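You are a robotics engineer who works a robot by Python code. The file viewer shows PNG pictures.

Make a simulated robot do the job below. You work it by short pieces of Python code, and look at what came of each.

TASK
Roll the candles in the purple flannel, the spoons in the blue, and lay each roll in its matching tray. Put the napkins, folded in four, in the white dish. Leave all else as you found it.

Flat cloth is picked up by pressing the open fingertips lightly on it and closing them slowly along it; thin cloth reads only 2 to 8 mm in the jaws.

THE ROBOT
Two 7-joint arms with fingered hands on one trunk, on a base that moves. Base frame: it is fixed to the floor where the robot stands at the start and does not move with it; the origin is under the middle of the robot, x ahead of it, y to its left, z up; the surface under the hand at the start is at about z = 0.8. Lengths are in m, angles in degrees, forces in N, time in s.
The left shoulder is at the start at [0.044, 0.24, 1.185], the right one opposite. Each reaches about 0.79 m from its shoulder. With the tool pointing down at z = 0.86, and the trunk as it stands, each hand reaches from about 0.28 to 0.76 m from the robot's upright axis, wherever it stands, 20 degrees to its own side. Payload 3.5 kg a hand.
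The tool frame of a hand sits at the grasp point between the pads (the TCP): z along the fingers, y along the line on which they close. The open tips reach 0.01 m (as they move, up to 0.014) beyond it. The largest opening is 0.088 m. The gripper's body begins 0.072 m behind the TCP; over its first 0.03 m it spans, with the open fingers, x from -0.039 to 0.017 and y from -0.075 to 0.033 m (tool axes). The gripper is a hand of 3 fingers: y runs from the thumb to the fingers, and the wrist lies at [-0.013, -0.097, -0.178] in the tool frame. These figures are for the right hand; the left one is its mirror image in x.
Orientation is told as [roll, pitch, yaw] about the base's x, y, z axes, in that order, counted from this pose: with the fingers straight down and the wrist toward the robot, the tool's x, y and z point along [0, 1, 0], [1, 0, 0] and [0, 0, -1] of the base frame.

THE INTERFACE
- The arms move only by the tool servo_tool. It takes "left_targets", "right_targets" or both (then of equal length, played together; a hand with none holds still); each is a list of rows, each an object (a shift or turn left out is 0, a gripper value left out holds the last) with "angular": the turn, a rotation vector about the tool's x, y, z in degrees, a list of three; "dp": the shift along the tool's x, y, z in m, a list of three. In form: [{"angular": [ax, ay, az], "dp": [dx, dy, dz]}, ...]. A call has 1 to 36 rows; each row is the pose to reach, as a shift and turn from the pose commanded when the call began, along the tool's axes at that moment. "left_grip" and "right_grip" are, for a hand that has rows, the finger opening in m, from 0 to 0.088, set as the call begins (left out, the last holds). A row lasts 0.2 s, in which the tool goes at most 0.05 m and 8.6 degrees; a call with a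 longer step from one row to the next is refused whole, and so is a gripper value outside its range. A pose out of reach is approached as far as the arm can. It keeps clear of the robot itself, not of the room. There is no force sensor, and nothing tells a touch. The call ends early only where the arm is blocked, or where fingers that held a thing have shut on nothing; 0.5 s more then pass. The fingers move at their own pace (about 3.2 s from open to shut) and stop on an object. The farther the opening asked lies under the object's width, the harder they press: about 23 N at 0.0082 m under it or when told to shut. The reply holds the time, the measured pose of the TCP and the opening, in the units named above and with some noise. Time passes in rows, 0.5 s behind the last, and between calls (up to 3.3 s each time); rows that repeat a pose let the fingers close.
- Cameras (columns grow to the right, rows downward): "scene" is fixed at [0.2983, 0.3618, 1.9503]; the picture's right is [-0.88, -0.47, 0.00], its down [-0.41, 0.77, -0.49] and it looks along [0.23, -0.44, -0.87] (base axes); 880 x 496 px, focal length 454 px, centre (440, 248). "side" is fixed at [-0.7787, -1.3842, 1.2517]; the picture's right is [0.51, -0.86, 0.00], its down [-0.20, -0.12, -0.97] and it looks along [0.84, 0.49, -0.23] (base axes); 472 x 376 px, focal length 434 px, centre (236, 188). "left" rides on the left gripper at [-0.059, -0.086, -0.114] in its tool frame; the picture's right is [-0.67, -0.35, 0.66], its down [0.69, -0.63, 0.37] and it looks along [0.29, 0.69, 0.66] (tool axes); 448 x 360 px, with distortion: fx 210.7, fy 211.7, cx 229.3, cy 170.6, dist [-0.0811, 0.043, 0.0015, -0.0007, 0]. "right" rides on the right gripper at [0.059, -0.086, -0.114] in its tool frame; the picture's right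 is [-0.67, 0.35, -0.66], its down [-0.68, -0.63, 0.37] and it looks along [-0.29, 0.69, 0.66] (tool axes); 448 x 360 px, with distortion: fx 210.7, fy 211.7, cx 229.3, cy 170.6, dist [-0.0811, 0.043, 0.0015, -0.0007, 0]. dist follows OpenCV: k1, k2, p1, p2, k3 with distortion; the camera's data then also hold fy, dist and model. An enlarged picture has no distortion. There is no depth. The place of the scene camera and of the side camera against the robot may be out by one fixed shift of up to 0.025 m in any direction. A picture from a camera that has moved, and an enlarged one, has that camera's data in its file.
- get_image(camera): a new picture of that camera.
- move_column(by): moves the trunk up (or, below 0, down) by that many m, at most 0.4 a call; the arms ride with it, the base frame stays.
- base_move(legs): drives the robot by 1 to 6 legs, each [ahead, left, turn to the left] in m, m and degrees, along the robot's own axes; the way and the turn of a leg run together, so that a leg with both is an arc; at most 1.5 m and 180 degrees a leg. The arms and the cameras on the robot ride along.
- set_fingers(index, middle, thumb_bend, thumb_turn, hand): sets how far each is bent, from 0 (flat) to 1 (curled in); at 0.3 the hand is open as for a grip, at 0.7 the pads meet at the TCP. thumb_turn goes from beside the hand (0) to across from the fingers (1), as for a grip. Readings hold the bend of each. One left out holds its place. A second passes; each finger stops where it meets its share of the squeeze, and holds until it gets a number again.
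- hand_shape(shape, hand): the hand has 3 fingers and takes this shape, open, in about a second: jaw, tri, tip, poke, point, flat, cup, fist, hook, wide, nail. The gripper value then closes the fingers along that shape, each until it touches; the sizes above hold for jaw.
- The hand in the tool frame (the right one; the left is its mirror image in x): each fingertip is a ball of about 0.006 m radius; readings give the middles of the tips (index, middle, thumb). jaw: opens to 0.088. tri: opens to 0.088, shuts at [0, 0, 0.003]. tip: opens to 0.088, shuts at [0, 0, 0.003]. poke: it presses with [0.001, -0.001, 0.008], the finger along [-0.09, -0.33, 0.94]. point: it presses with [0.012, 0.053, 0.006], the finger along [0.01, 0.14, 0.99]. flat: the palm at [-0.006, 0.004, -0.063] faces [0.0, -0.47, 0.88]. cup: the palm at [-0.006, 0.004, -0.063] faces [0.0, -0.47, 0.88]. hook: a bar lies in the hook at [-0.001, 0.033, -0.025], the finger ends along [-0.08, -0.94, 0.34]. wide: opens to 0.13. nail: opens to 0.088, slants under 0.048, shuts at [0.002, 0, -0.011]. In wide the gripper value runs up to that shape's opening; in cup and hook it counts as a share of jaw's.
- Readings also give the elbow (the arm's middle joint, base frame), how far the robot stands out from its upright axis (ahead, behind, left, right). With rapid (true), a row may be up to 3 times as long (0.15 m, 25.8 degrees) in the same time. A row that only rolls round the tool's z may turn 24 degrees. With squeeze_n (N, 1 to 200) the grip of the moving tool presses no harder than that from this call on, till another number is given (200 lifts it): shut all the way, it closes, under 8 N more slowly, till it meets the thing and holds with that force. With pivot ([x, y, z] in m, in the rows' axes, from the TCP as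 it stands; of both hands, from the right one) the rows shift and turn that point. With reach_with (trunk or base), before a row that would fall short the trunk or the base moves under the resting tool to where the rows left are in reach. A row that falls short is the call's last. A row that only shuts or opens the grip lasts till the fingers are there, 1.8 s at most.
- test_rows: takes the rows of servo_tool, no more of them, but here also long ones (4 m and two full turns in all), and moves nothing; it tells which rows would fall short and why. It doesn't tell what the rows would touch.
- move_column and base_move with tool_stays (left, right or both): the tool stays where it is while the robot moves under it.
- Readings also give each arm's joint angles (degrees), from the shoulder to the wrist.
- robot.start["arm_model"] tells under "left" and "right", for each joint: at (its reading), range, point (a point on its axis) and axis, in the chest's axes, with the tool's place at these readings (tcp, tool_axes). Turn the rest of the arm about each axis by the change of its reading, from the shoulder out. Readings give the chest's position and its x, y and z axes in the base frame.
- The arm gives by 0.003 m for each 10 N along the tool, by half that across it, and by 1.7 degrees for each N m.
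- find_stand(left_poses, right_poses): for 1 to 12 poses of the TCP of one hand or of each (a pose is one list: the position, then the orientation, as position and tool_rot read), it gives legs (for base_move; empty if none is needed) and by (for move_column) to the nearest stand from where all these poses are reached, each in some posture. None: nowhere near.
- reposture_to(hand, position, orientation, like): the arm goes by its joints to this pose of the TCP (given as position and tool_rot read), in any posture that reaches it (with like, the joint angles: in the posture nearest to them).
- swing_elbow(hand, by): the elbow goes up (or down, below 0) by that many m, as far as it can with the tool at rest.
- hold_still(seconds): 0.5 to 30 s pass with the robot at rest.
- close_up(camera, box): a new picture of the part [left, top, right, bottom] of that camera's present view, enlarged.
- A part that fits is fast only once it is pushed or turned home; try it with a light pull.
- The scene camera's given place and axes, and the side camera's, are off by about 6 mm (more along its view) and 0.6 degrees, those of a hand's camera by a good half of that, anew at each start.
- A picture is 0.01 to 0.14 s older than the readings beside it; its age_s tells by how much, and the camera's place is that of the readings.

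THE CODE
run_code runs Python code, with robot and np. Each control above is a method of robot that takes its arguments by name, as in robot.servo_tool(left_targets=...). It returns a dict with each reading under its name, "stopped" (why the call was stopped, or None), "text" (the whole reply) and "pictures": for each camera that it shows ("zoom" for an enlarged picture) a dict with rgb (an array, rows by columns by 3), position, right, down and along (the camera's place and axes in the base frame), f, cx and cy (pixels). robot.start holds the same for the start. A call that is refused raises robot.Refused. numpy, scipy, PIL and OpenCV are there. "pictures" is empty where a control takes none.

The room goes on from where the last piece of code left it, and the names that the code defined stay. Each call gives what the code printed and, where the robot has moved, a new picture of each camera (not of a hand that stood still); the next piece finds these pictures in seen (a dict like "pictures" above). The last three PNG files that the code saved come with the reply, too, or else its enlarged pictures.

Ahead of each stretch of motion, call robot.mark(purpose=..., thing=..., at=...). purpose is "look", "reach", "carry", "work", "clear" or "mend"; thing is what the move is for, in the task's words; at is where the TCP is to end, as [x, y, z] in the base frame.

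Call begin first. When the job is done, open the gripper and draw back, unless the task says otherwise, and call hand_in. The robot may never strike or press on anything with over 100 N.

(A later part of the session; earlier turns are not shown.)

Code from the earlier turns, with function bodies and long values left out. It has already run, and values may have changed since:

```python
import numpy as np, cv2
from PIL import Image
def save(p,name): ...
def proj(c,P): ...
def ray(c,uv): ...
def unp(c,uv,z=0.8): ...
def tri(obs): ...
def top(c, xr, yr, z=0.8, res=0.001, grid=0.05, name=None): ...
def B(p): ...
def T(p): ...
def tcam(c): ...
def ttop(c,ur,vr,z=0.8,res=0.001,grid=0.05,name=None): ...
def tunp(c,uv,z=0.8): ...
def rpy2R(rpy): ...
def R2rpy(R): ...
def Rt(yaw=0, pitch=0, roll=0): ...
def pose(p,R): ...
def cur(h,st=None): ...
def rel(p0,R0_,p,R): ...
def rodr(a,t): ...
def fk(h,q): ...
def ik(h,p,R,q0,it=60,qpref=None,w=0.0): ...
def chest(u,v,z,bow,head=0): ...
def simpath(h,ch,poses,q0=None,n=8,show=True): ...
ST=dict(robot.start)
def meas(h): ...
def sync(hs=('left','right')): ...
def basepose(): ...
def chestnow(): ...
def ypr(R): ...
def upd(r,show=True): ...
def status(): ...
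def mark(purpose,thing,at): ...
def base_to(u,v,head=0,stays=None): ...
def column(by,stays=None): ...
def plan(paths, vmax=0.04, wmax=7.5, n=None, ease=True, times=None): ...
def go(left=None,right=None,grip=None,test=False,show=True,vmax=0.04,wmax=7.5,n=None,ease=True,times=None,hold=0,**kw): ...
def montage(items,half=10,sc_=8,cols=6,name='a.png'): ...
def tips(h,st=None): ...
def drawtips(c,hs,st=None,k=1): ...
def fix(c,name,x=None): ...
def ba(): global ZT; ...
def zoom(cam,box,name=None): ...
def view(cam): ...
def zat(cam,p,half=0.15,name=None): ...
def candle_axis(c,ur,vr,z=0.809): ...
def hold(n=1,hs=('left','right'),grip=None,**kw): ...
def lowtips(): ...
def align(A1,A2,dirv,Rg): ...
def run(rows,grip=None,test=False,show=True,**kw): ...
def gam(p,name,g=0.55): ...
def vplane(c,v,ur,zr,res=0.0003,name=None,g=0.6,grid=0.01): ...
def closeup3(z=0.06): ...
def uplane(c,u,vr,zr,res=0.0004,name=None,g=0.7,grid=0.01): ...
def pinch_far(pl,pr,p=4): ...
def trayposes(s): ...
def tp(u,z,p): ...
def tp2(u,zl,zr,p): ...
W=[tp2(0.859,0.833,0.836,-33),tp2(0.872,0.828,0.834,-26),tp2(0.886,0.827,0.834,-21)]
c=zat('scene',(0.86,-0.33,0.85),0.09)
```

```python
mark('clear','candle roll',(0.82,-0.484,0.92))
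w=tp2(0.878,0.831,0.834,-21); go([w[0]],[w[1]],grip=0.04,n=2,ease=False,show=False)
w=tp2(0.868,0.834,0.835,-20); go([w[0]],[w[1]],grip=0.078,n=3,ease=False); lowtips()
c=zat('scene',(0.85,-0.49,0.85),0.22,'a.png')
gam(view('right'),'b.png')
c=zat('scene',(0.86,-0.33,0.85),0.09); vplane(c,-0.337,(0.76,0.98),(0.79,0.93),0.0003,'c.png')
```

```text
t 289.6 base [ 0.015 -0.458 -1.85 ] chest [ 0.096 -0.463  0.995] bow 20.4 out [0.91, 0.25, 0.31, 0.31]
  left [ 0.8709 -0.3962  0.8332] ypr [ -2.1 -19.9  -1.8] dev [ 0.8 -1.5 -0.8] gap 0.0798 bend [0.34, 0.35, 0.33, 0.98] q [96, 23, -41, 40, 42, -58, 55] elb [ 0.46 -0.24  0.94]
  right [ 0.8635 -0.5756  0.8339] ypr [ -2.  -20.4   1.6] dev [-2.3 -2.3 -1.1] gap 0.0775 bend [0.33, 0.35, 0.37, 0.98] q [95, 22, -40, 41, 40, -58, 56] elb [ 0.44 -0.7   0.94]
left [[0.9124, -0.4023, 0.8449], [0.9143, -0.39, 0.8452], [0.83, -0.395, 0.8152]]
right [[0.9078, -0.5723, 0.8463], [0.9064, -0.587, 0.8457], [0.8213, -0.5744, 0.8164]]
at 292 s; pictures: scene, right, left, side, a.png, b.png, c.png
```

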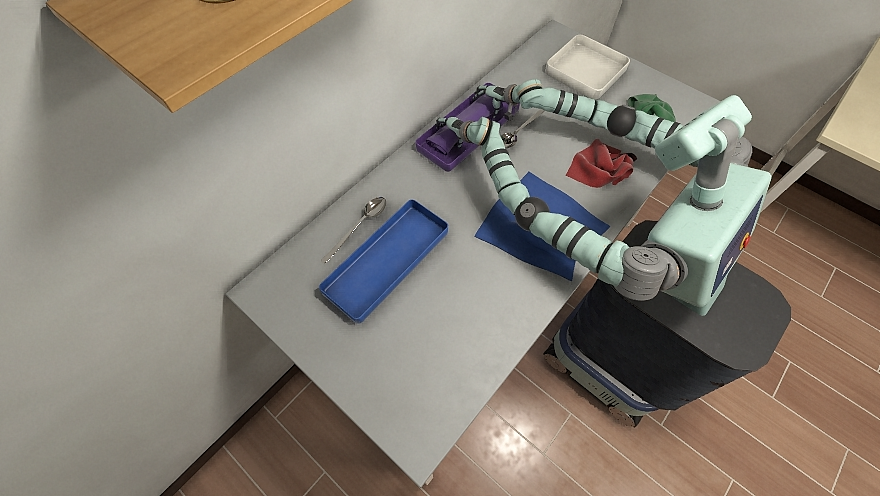

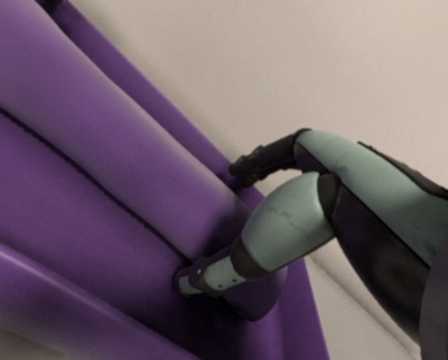

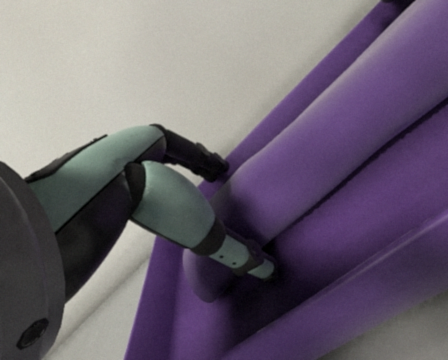

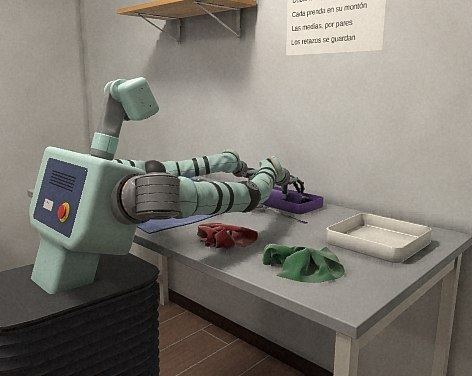

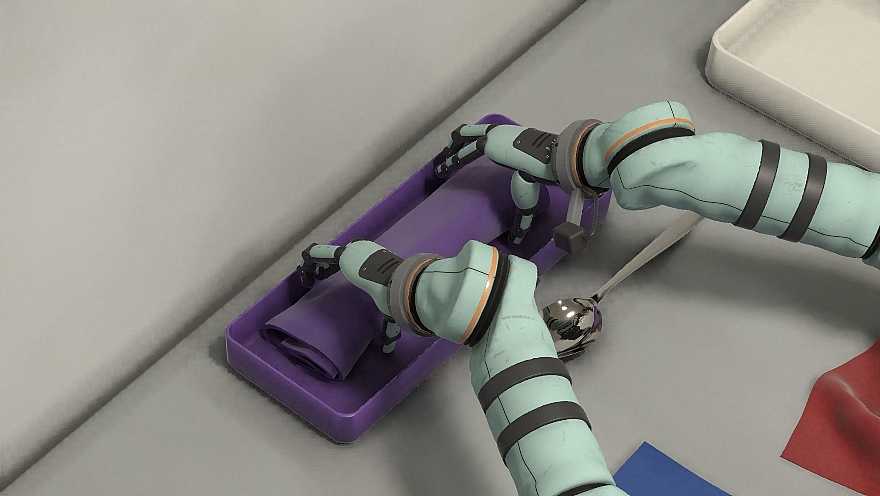

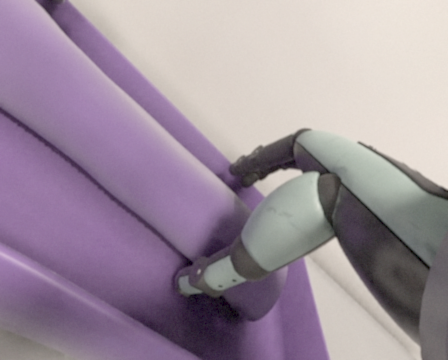

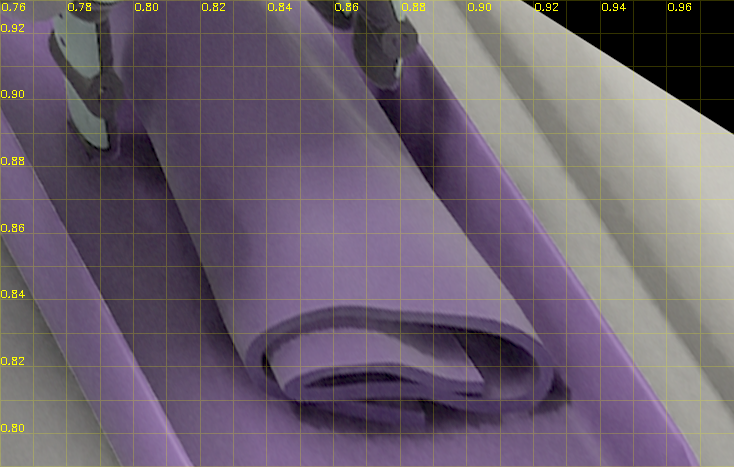

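```python
W=[tp(0.860,0.865,-20),tp(0.845,0.91,-20),tp(0.835,0.95,-20)]
for i,h in enumerate(('left','right')): simpath(h,chestnow(),[w[i] for w in W],ST[h+'_joint angles'])
go([w[0] for w in W],[w[1] for w in W],vmax=0.03)
c=zat('scene',(0.85,-0.49,0.85),0.2,'a.png')
c=zat('scene',(0.87,0.04,0.81),0.13); ttop(c,(0.78,0.96),(-0.13,0.22),0.81,0.0004,0.02,'b.png')
c=zat('side',(0.86,-0.6,0.83),0.1); gam(c,'c.png',0.5)
```

```text
left [ 0.862 -0.395  0.865] q [ 96.  26. -40.  46.  44. -64.  57.] err 0.000 0.0 worst 0.000 elbow [ 0.46 -0.23  0.95] wrist [ 0.71 -0.37  1.  ]
left [ 0.847 -0.395  0.91 ] q [ 97.  28. -37.  53.  48. -73.  60.] err 0.000 0.0 worst 0.000 elbow [ 0.47 -0.22  0.96] wrist [ 0.7  -0.37  1.04]
left [ 0.837 -0.395  0.95 ] q [100.  30. -35.  56.  52. -80.  61.] err 0.000 0.0 worst 0.000 elbow [ 0.47 -0.22  0.98] wrist [ 0.69 -0.37  1.08]
right [ 0.858 -0.573  0.865] q [ 97.  23. -38.  43.  42. -63.  56.] err 0.000 0.0 worst 0.000 elbow [ 0.45 -0.71  0.95] wrist [ 0.71 -0.59  1.  ]
right [ 0.843 -0.573  0.91 ] q [ 98.  26. -35.  51.  46. -73.  59.] err 0.000 0.0 worst 0.000 elbow [ 0.45 -0.72  0.96] wrist [ 0.69 -0.59  1.04]
right [ 0.833 -0.573  0.95 ] q [100.  27. -33.  54.  49. -80.  60.] err 0.000 0.0 worst 0.000 elbow [ 0.45 -0.72  0.98] wrist [ 0.68 -0.59  1.08]
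t 293.6 base [ 0.015 -0.458 -1.85 ] chest [ 0.096 -0.463  0.995] bow 20.5 out [0.87, 0.25, 0.34, 0.33]
  left [ 0.8376 -0.396   0.9493] ypr [ -2.1 -19.9  -1.7] dev [ 0.4 -1.3 -0.7] gap 0.0798 bend [0.34, 0.35, 0.33, 0.98] q [100, 30, -36, 56, 52, -80, 61] elb [ 0.46 -0.22  0.98]
  right [ 0.8291 -0.5754  0.9485] ypr [ -2.  -20.4   1.6] dev [-3.7 -2.1 -1.5] gap 0.08 bend [0.34, 0.35, 0.33, 0.98] q [99, 28, -32, 57, 48, -82, 61] elb [ 0.45 -0.73  0.97]
at 294 s; pictures: scene, right, left, side, a.png, b.png, c.png
```

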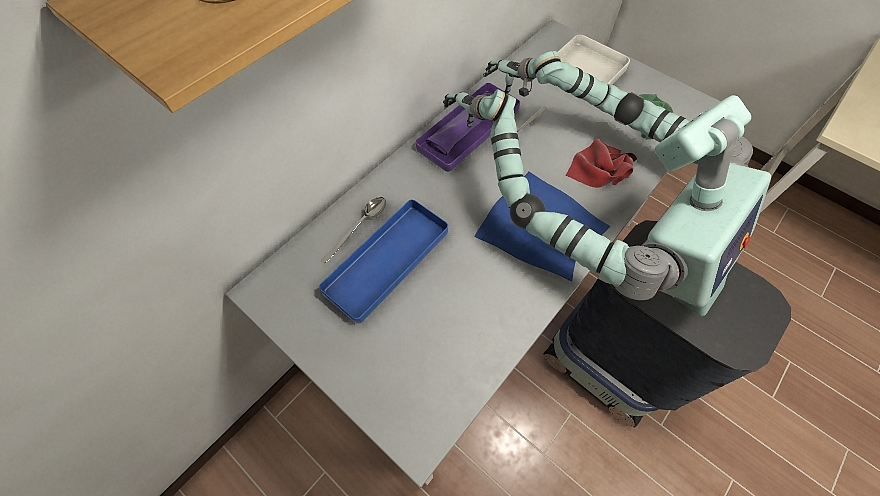

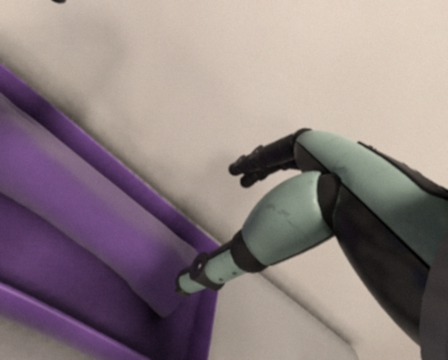

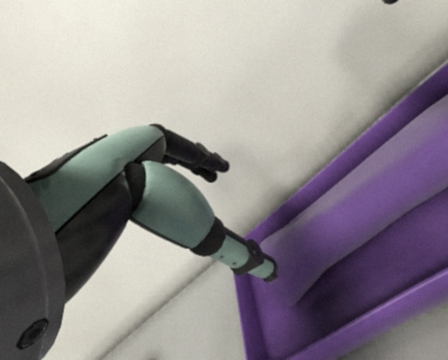

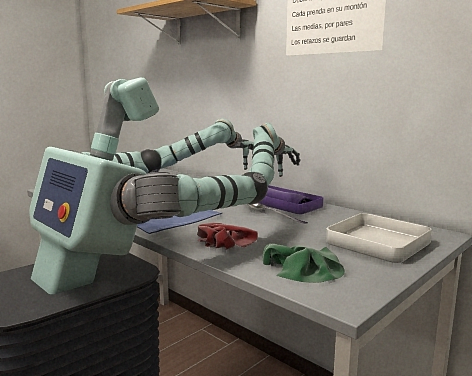

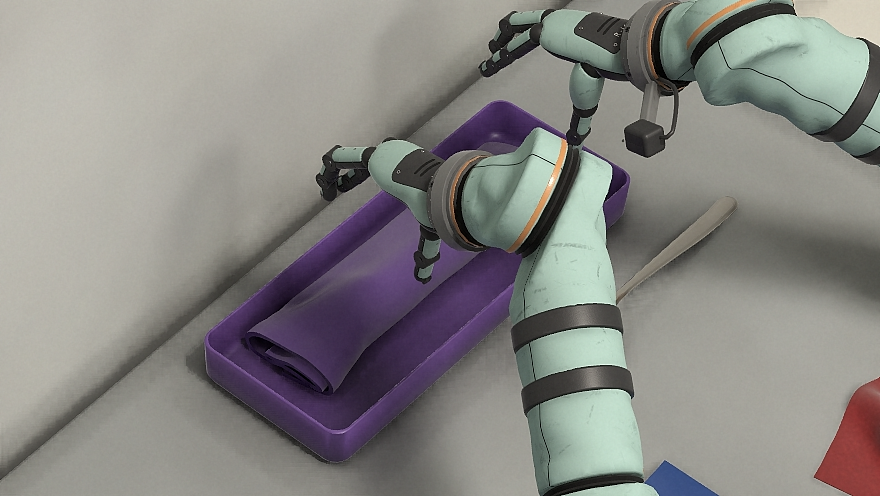

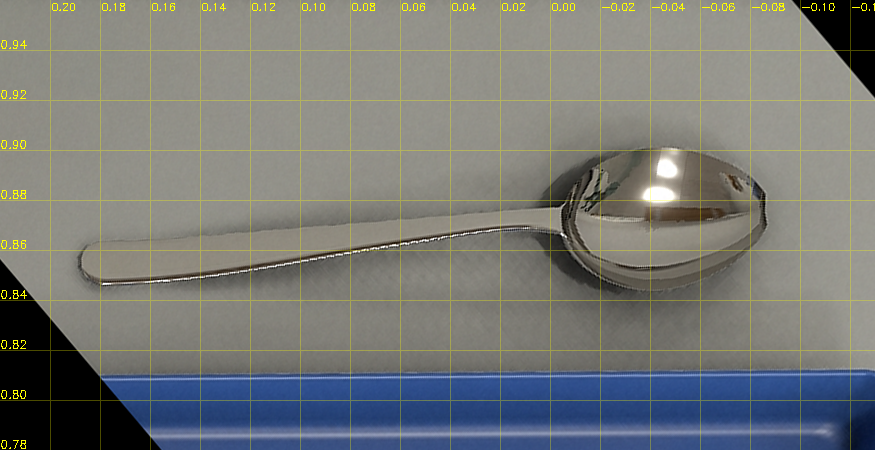

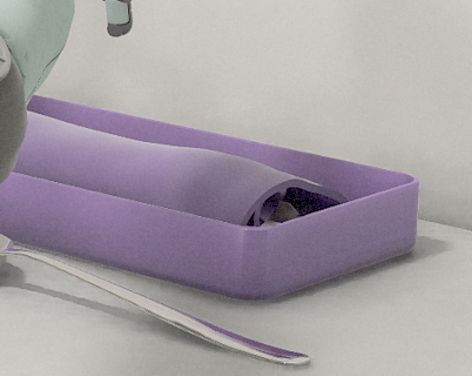

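```python
cs=zat('side',(0.715,-0.6,0.81),0.12); cc=zat('scene',(0.715,-0.6,0.81),0.13)
a=uplane(cs,0.712,(-0.76,-0.44),(0.785,0.85),0.0004); b=uplane(cc,0.712,(-0.76,-0.44),(0.785,0.85),0.0004)
Image.fromarray(np.vstack([a,b])).save('a.png')
save(cs,'b.png')
c=zat('scene',(0.45,-0.31,0.80),0.24); ttop(c,(0.24,0.66),(-0.55,-0.1),0.804,0.0007,0.02,'c.png')
```

```text
at 294 s; pictures: a.png, b.png, c.png
```

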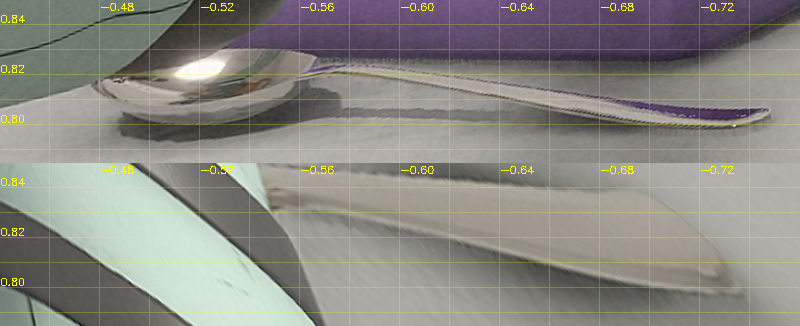

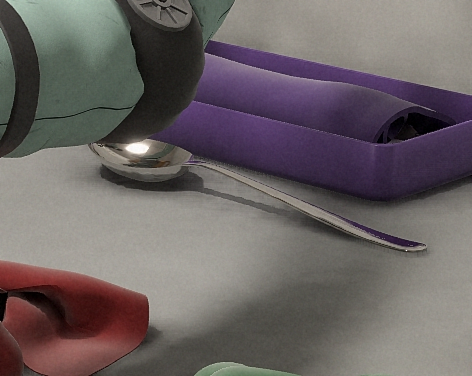

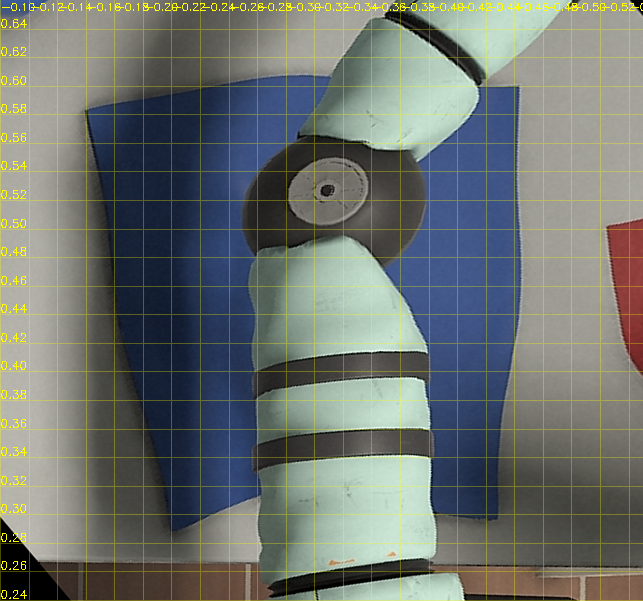

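```python
for bu,bv in [(0.03,-0.31),(0.03,-0.26),(0.02,-0.26)]:
  for p in (-12,-18):
    ch=chest(bu+0.081,bv,0.995,20.5)
    print(bu,bv,p); 
    q=simpath('left',ch,[((0.85,bv+0.07,0.95),Rt(0,-20,-2)),((0.855,0.03,0.88),Rt(2,p,0))],ST['left_joint angles'],show=False)
    simpath('left',ch,[((0.863,0.035,0.82),Rt(2,p,0))],q)
```

```text
0.03 -0.31 -12
left [0.863 0.035 0.82 ] q [ 87.  45. -29.  40.  65. -60.  25.] err 0.000 0.0 worst 0.000 elbow [0.45 0.04 0.94] wrist [0.73 0.04 0.97]
0.03 -0.31 -18
left [0.863 0.035 0.82 ] q [ 81.  48. -30.  49.  60. -55.  30.] err 0.000 0.0 worst 0.000 elbow [0.43 0.06 0.92] wrist [0.72 0.04 0.96]
0.03 -0.26 -12
left [0.863 0.035 0.82 ] q [ 86.  42. -32.  46.  60. -63.  35.] err 0.000 0.0 worst 0.000 elbow [0.45 0.08 0.93] wrist [0.73 0.04 0.97]
0.03 -0.26 -18
left [0.863 0.035 0.82 ] q [ 82.  45. -33.  54.  55. -58.  40.] err 0.000 0.0 worst 0.000 elbow [0.44 0.1  0.92] wrist [0.72 0.04 0.96]
0.02 -0.26 -12
left [0.863 0.035 0.82 ] q [ 89.  40. -32.  39.  60. -61.  31.] err 0.000 0.0 worst 0.000 elbow [0.45 0.07 0.94] wrist [0.73 0.04 0.97]
0.02 -0.26 -18
left [0.863 0.035 0.82 ] q [ 84.  43. -33.  49.  55. -56.  36.] err 0.000 0.0 worst 0.000 elbow [0.43 0.09 0.92] wrist [0.72 0.04 0.96]
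at 294 s; pictures: none, as the robot has not moved
```

```python
mark('reach','spoon',(0.863,0.035,0.82))
base_to(0.022,-0.31,0)
Lp=[((0.845,-0.08,0.925),Rt(1,-17,-1)),((0.853,0.02,0.885),Rt(2,-13,0)),((0.856,0.035,0.855),Rt(2,-12,0))]
r=go(left=Lp,test=True,vmax=0.04)
if 'every row' in r['text']: go(left=Lp,grip=0.032,vmax=0.04)
c=zat('scene',(0.86,0.04,0.83),0.13,'a.png')
cl=view('left'); gam(cl,'b.png'); ttop(cl,(0.78,0.96),(-0.13,0.22),0.819,0.0004,0.02,'c.png')
```

```text
t 295.3 base [ 0.02 -0.32 -0.15] chest [ 0.101 -0.318  0.995] bow 20.5 out [0.87, 0.26, 0.34, 0.33]
  left [ 0.8395 -0.2278  0.9492] ypr [ -0.2 -19.9  -1.8] dev [0. 0. 0.] gap 0.0798 bend [0.34, 0.35, 0.33, 0.98] q [100, 30, -36, 56, 52, -80, 61] elb [ 0.46 -0.06  0.98]
  right [ 0.837  -0.4068  0.9487] ypr [ -0.2 -20.3   1.8] dev [0. 0. 0.] gap 0.08 bend [0.34, 0.35, 0.33, 0.98] q [99, 28, -32, 58, 48, -82, 61] elb [ 0.46 -0.57  0.97]
TEST 9 rows: ['every row is in reach']
t 297.7 base [ 0.02 -0.32 -0.25] chest [ 0.101 -0.319  0.995] bow 20.5 out [0.88, 0.26, 0.43, 0.33]
  left [0.857  0.0347 0.8551] ypr [  2.1 -12.2   0.1] dev [ 1.  -0.3  0.1] gap 0.033 bend [0.56, 0.55, 0.55, 1.0] q [90, 45, -26, 37, 65, -64, 22] elb [0.44 0.03 0.96]
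  right [ 0.8368 -0.4077  0.9488] ypr [ -0.2 -20.4   1.8] dev [-0.2 -0.9  0.1] gap 0.08 bend [0.34, 0.35, 0.33, 0.98] q [99, 28, -32, 58, 48, -82, 61] elb [ 0.46 -0.57  0.97]
at 298 s; pictures: scene, right, left, side, a.png, b.png, c.png
```

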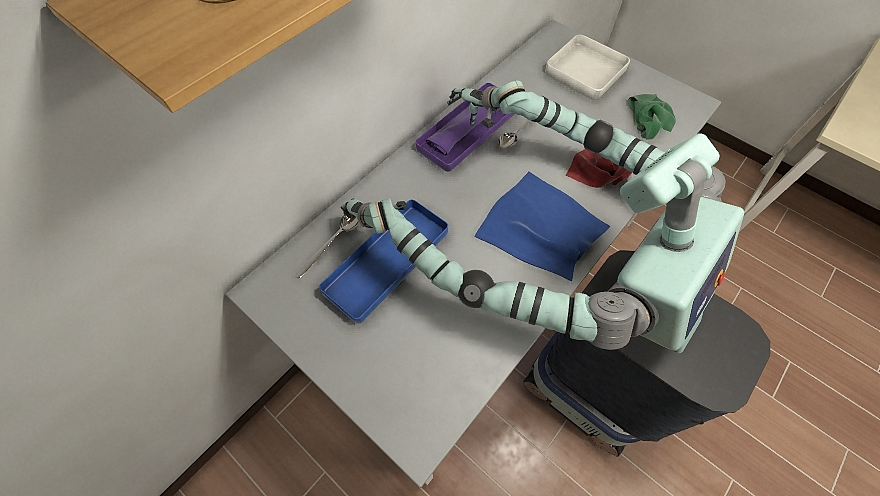

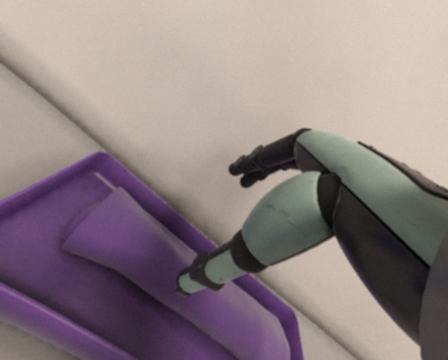

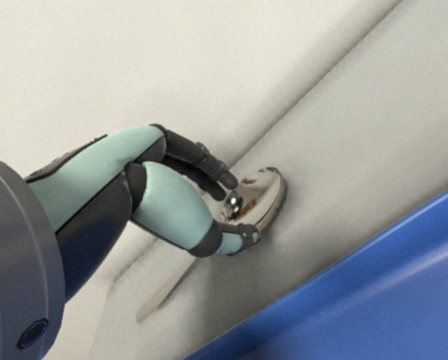

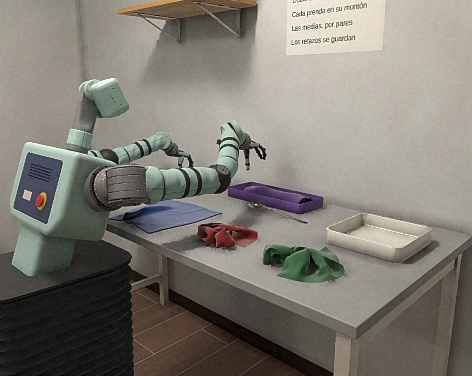

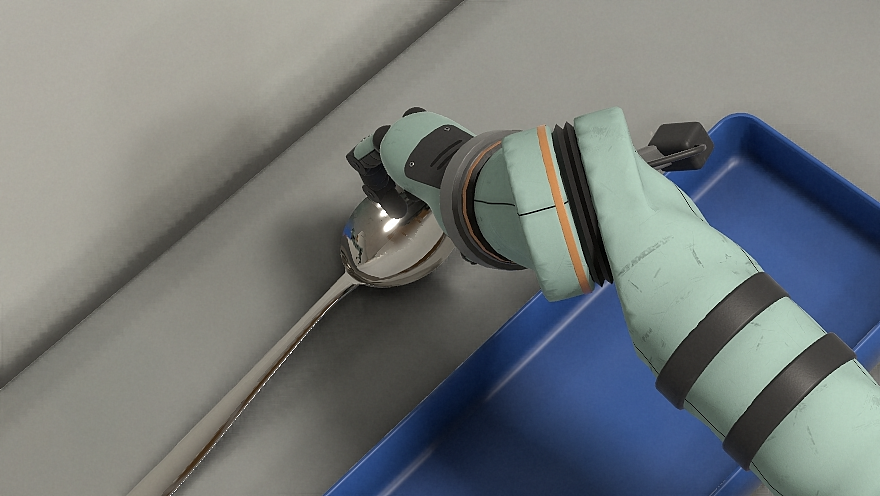

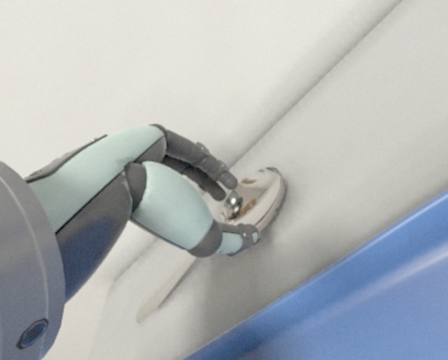

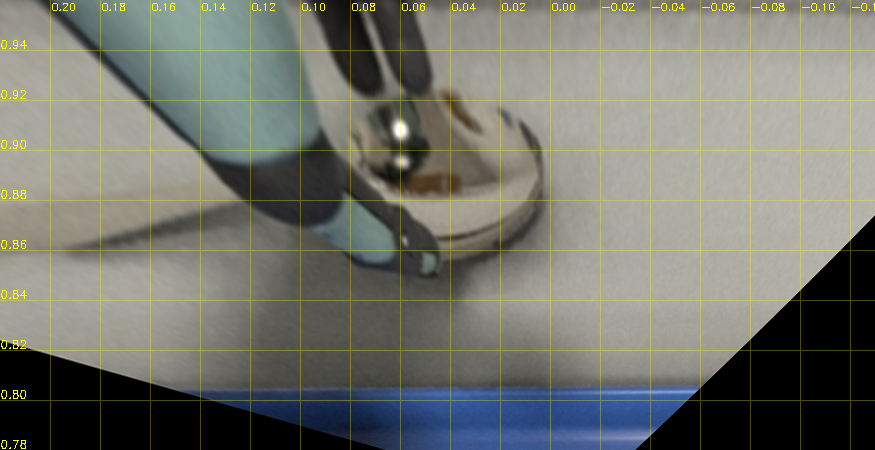

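```python
lowtips()
c=zat('scene',(0.87,0.12,0.81),0.15); ttop(c,(0.78,0.97),(-0.05,0.31),0.819,0.0004,0.02,'a.png')
cl=view('left'); ttop(cl,(0.78,0.97),(-0.05,0.31),0.819,0.0004,0.02,'b.png')
cs=zat('side',(0.87,0.12,0.82),0.14); gam(cs,'c.png',0.7)
```

```text
left [[0.8794, 0.0306, 0.8567], [0.8793, 0.0445, 0.8563], [0.8349, 0.0341, 0.8497]]
right [[0.881, -0.4031, 0.9612], [0.88, -0.4179, 0.9606], [0.7949, -0.4074, 0.9295]]
at 298 s; pictures: a.png, b.png, c.png
```

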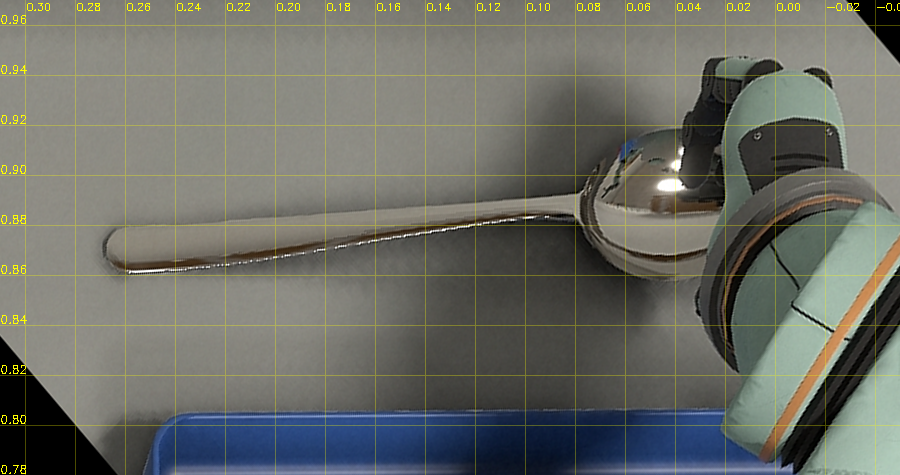

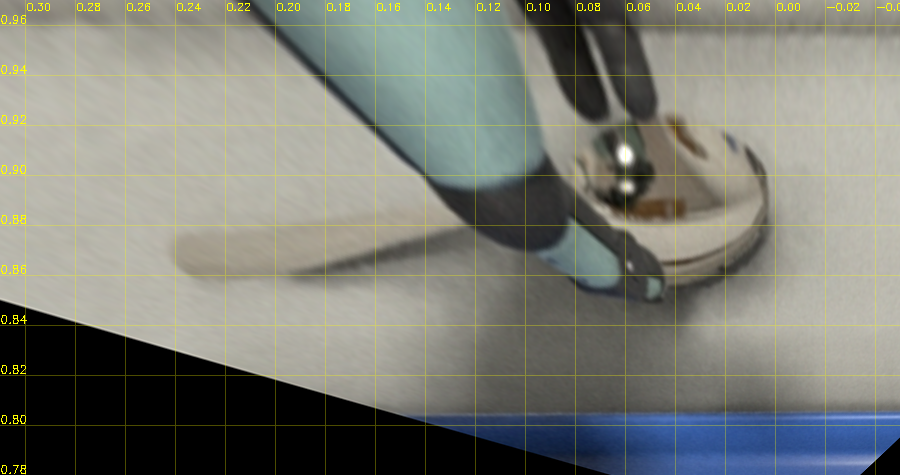

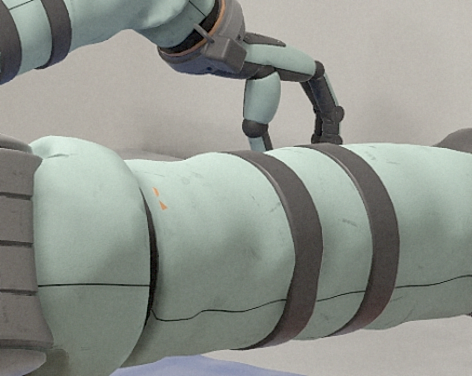

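```python
for bu,bv in [(0.02,-0.32),(0.03,-0.24),(0.03,-0.2),(0.03,-0.16)]:
  for p in (-12,-16,-22):
    ch=chest(bu+0.081,bv,0.995,20.5)
    print(bu,bv,p,end=' '); 
    simpath('left',ch,[((0.884,0.118,0.82),Rt(2,p,-3))],ST['left_joint angles'])
```

```text
0.02 -0.32 -12 left [0.884 0.118 0.82 ] q [ 97.  43. -65.   5. 119. -46. -14.] err 0.046 0.8 worst 0.046 elbow [0.45 0.   0.97] wrist [0.71 0.12 0.95]
0.02 -0.32 -16 left [0.884 0.118 0.82 ] q [ 97.  43. -58.   4. 115. -43. -18.] err 0.038 0.2 worst 0.038 elbow [0.45 0.   0.97] wrist [0.71 0.12 0.94]
0.02 -0.32 -22 left [0.884 0.118 0.82 ] q [ 96.  42. -45.   4. 108. -37. -27.] err 0.025 0.2 worst 0.025 elbow [0.45 0.   0.97] wrist [0.71 0.12 0.94]
0.03 -0.24 -12 left [0.884 0.118 0.82 ] q [ 98.  38. -28.  11.  72. -50.   1.] err 0.004 0.9 worst 0.004 elbow [0.47 0.06 0.98] wrist [0.75 0.13 0.97]
0.03 -0.24 -16 left [0.884 0.118 0.82 ] q [ 92.  41. -24.  23.  67. -50.   7.] err 0.000 0.0 worst 0.000 elbow [0.46 0.09 0.96] wrist [0.74 0.13 0.96]
0.03 -0.24 -22 left [0.884 0.118 0.82 ] q [ 84.  44. -25.  37.  62. -45.  15.] err 0.000 0.0 worst 0.000 elbow [0.44 0.12 0.93] wrist [0.73 0.13 0.95]
0.03 -0.2 -12 left [0.884 0.118 0.82 ] q [ 95.  37. -26.  20.  65. -54.  13.] err 0.000 0.0 worst 0.000 elbow [0.47 0.1  0.97] wrist [0.75 0.14 0.97]
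0.03 -0.2 -16 left [0.884 0.118 0.82 ] q [ 89.  40. -27.  34.  61. -53.  21.] err 0.000 0.0 worst 0.000 elbow [0.45 0.13 0.94] wrist [0.74 0.13 0.96]
0.03 -0.2 -22 left [0.884 0.118 0.82 ] q [ 83.  42. -27.  44.  56. -48.  26.] err 0.000 0.0 worst 0.000 elbow [0.44 0.15 0.92] wrist [0.73 0.13 0.95]
0.03 -0.16 -12 left [0.884 0.118 0.82 ] q [ 93.  36. -29.  29.  60. -57.  24.] err 0.000 0.0 worst 0.000 elbow [0.46 0.14 0.95] wrist [0.75 0.14 0.97]
0.03 -0.16 -16 left [0.884 0.118 0.82 ] q [ 88.  38. -29.  39.  57. -55.  29.] err 0.000 0.0 worst 0.000 elbow [0.46 0.16 0.93] wrist [0.74 0.14 0.96]
0.03 -0.16 -22 left [0.884 0.118 0.82 ] q [ 83.  40. -29.  47.  51. -50.  35.] err 0.000 0.0 worst 0.000 elbow [0.45 0.18 0.91] wrist [0.73 0.13 0.95]
at 298 s; pictures: none, as the robot has not moved
```

```python
mark('reach','spoon',(0.884,0.118,0.82))
base_to(0.031,-0.22,0)
Lp=[((0.880,0.120,0.842),Rt(2,-15,-3))]
r=go(left=Lp+[((0.884,0.118,0.82),Rt(2,-15,-3))],test=True,vmax=0.02)
if 'every row' in r['text']: go(left=Lp,vmax=0.015)
lowtips()
c=zat('scene',(0.87,0.12,0.81),0.15); ttop(c,(0.78,0.97),(-0.05,0.31),0.819,0.0004,0.02,'a.png')
cl=view('left'); ttop(cl,(0.78,0.97),(-0.05,0.31),0.819,0.0004,0.02,'b.png')
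```

```text
t 299.6 base [ 0.033 -0.219  0.15 ] chest [ 0.111 -0.219  0.995] bow 20.5 out [0.88, 0.26, 0.43, 0.33]
  left [0.8653 0.1383 0.8554] ypr [  2.4 -12.2   0.1] dev [0. 0. 0.] gap 0.033 bend [0.56, 0.55, 0.55, 1.0] q [90, 45, -26, 37, 65, -64, 22] elb [0.44 0.13 0.96]
  right [ 0.8474 -0.3045  0.9489] ypr [  0.  -20.4   1.9] dev [0. 0. 0.] gap 0.08 bend [0.34, 0.35, 0.33, 0.98] q [99, 28, -32, 58, 48, -82, 61] elb [ 0.47 -0.47  0.97]
TEST 4 rows: ['every row is in reach']
t 301.1 base [ 0.033 -0.219  0.15 ] chest [ 0.111 -0.219  0.995] bow 20.5 out [0.9, 0.26, 0.42, 0.33]
  left [0.8804 0.1203 0.8417] ypr [  1.9 -15.1  -2.8] dev [ 0.4  0.3 -0.3] gap 0.033 bend [0.56, 0.55, 0.55, 1.0] q [91, 42, -25, 33, 64, -57, 18] elb [0.45 0.12 0.96]
  right [ 0.8476 -0.3045  0.9486] ypr [  0.1 -20.4   1.8] dev [ 0.1 -0.1 -0.3] gap 0.08 bend [0.34, 0.35, 0.33, 0.98] q [99, 28, -32, 58, 48, -82, 61] elb [ 0.47 -0.47  0.97]
left [[0.9026, 0.116, 0.8447], [0.9028, 0.1299, 0.8436], [0.8586, 0.1197, 0.8352]]
right [[0.8917, -0.2997, 0.961], [0.8908, -0.3145, 0.9604], [0.8057, -0.3045, 0.9293]]
at 301 s; pictures: scene, right, left, side, a.png, b.png
```

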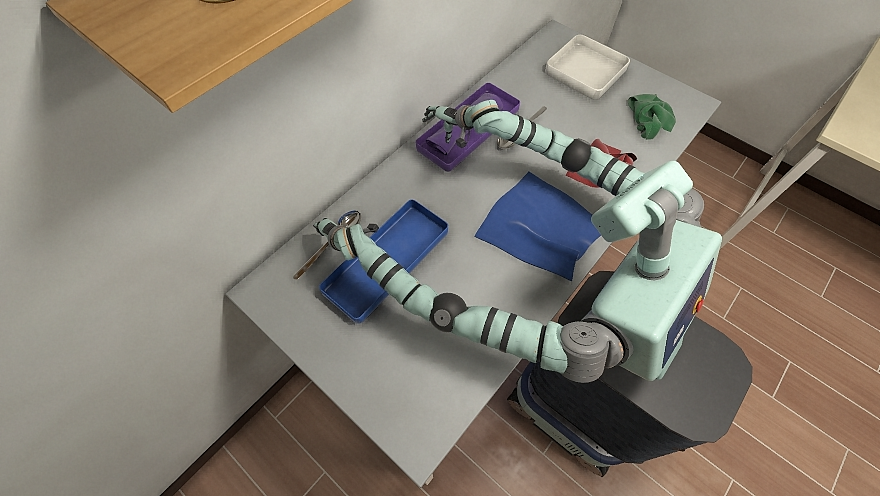

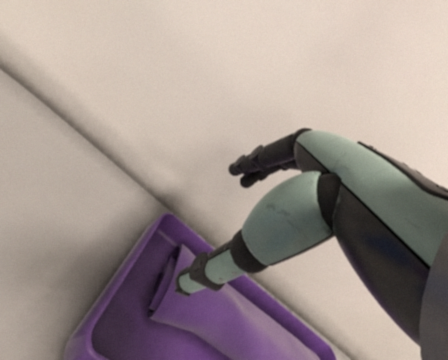

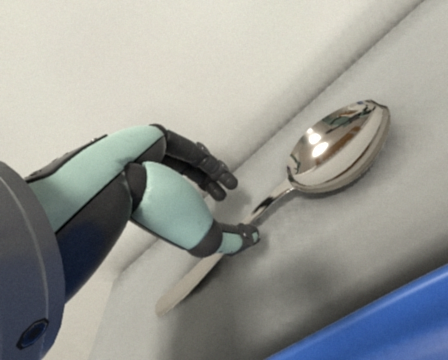

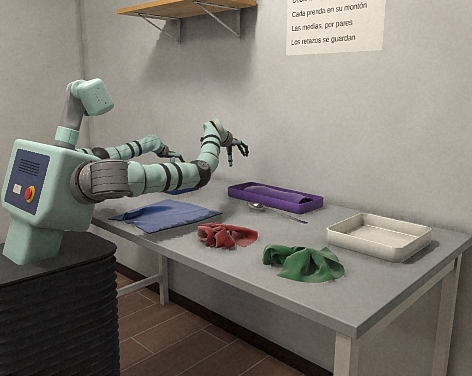

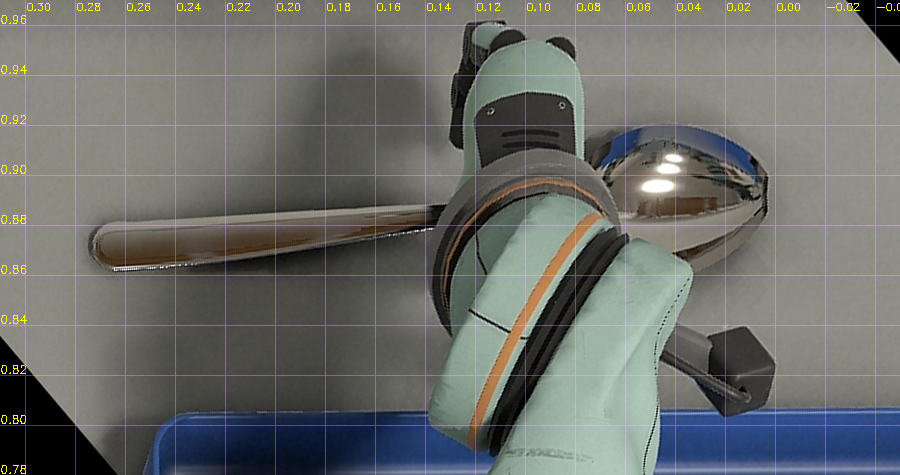

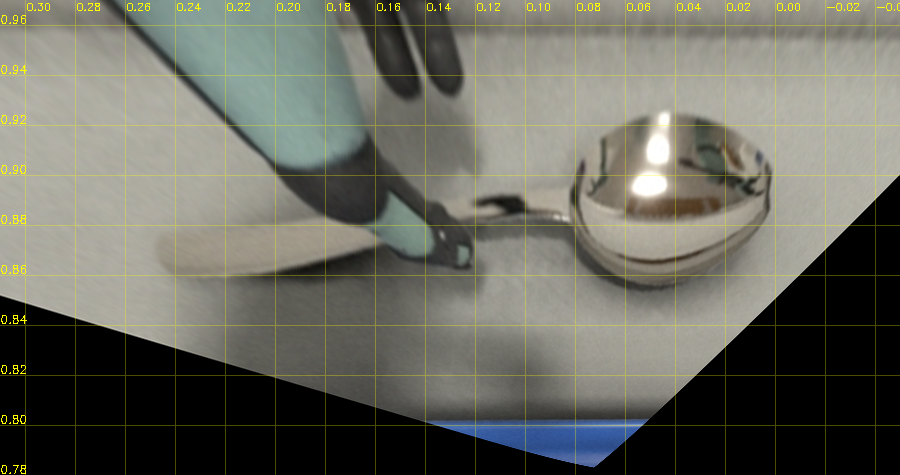

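```python
go(left=[((0.8840,0.120,0.8195),Rt(2,-15,-3))],vmax=0.012,show=False); lowtips()
hold(1,('left',),grip=0.0,squeeze_n=14); lowtips()
cl=view('left'); gam(cl,'a.png',0.8)
```

```text
left [[0.9065, 0.1163, 0.8226], [0.9066, 0.1302, 0.8215], [0.8625, 0.12, 0.8131]]
right [[0.8916, -0.2996, 0.9611], [0.8906, -0.3144, 0.9605], [0.8055, -0.3044, 0.9294]]
t 304.5 base [ 0.033 -0.219  0.15 ] chest [ 0.111 -0.219  0.995] bow 20.5 out [0.89, 0.26, 0.41, 0.33]
  left [0.8837 0.1198 0.8201] ypr [  1.9 -15.1  -2.8] dev [-0.3 -0.2  0.6] gap 0.0048 bend [0.71, 0.72, 0.73, 1.0] q [91, 40, -25, 28, 64, -53, 14] elb [0.45 0.11 0.95]
  right [ 0.8475 -0.3043  0.9488] ypr [  0.1 -20.4   1.8] dev [ 0.1  0.1 -0.1] gap 0.08 bend [0.34, 0.35, 0.33, 0.98] q [99, 28, -32, 58, 48, -82, 61] elb [ 0.47 -0.47  0.97]
left [[0.889, 0.1153, 0.8194], [0.8867, 0.1287, 0.8186], [0.8832, 0.1201, 0.8192]]
right [[0.8916, -0.2995, 0.9612], [0.8907, -0.3143, 0.9606], [0.8056, -0.3043, 0.9295]]
at 305 s; pictures: scene, left, side, a.png
```

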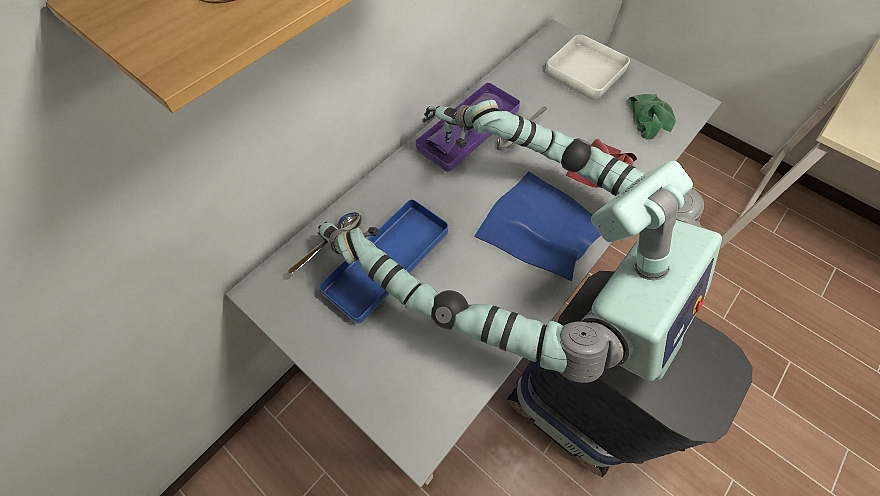

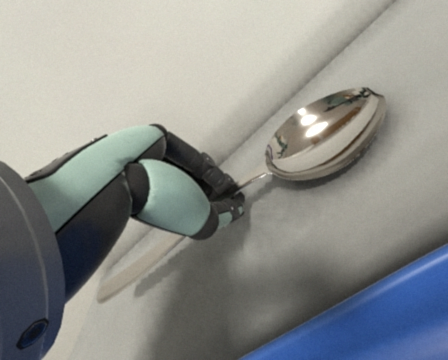

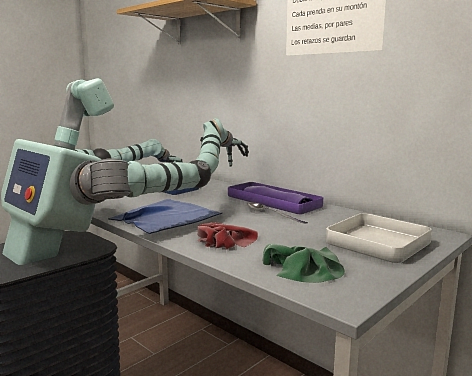

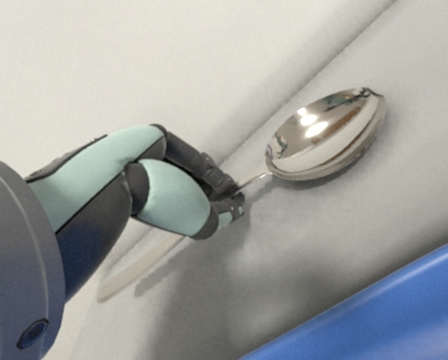

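```python
mark('carry','spoon',(0.42,-0.3,0.83))
go(left=[((0.882,0.120,0.845),Rt(2,-15,-3))],n=4); lowtips()
cl=view('left'); gam(cl,'a.png',0.8)
c=zat('scene',(0.87,0.12,0.84),0.15,'b.png')
```

```text
t 305.8 base [ 0.033 -0.219  0.15 ] chest [ 0.111 -0.219  0.995] bow 20.5 out [0.88, 0.26, 0.42, 0.33]
  left [0.881  0.1197 0.8453] ypr [  1.9 -15.   -2.8] dev [-1.  -0.3  0.3] gap 0.0 bend [0.71, 0.72, 0.73, 1.0] q [91, 42, -25, 32, 64, -57, 18] elb [0.45 0.12 0.96]
  right [ 0.8475 -0.3044  0.9486] ypr [  0.  -20.3   1.8] dev [ 0.1  0.  -0.3] gap 0.08 bend [0.34, 0.35, 0.33, 0.98] q [99, 28, -32, 58, 48, -82, 61] elb [ 0.47 -0.47  0.97]
left [[0.8864, 0.1132, 0.8444], [0.8818, 0.1283, 0.8433], [0.8817, 0.1192, 0.845]]
right [[0.8917, -0.2996, 0.9609], [0.8908, -0.3144, 0.9603], [0.8056, -0.3044, 0.9294]]
at 306 s; pictures: scene, left, side, a.png, b.png
```

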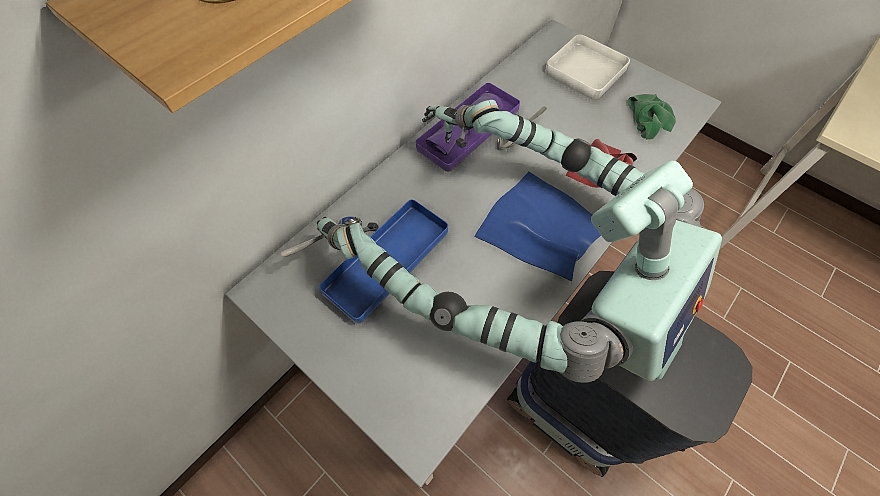

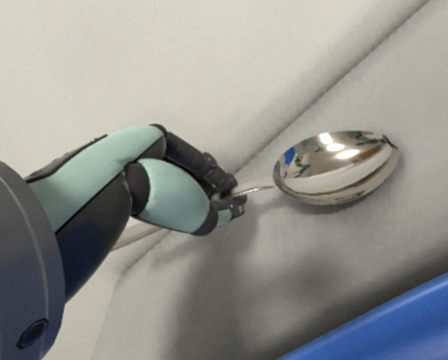

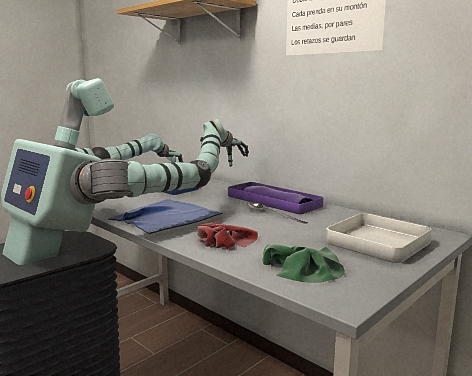

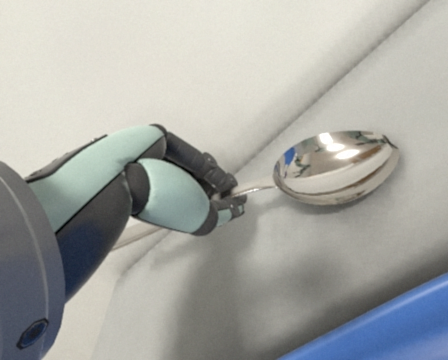

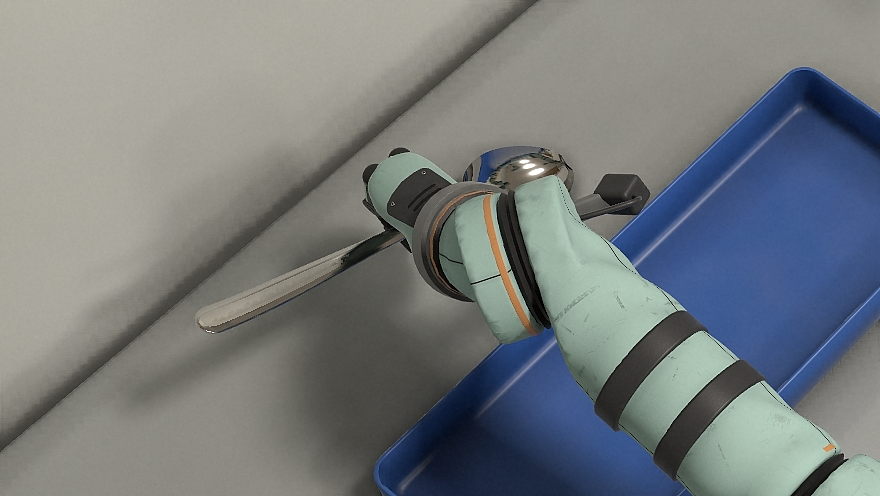

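```python
mark('mend','spoon',(0.884,0.10,0.826))
go(left=[((0.8835,0.120,0.8165),Rt(2,-15,-3))],n=4,show=False)
go(left=[((0.8835,0.120,0.8175),Rt(2,-15,-3))],grip=0.028,n=2,ease=False); lowtips()
c=zat('scene',(0.87,0.12,0.81),0.15); ttop(c,(0.78,0.97),(-0.05,0.31),0.819,0.0004,0.02,'a.png')
cl=view('left'); ttop(cl,(0.78,0.97),(-0.05,0.31),0.821,0.0004,0.02,'b.png')
z=zoom('left',[190,130,330,240],'c.png')
```

```text
t 309.1 base [ 0.033 -0.219  0.15 ] chest [ 0.111 -0.219  0.995] bow 20.5 out [0.9, 0.26, 0.41, 0.33]
  left [0.8827 0.1201 0.8173] ypr [  2.  -15.   -2.8] dev [-0.8  0.1 -0.2] gap 0.0275 bend [0.58, 0.58, 0.58, 1.0] q [90, 40, -25, 29, 64, -53, 15] elb [0.45 0.11 0.95]
  right [ 0.8474 -0.3045  0.9487] ypr [  0.1 -20.4   1.8] dev [ 0.   0.  -0.2] gap 0.08 bend [0.34, 0.35, 0.33, 0.98] q [99, 28, -32, 58, 48, -82, 61] elb [ 0.47 -0.47  0.97]
left [[0.9027, 0.116, 0.8196], [0.9028, 0.1297, 0.819], [0.8635, 0.1197, 0.8097]]
right [[0.8916, -0.2996, 0.9611], [0.8906, -0.3144, 0.9605], [0.8055, -0.3044, 0.9294]]
at 309 s; pictures: scene, left, side, a.png, b.png, c.png
```

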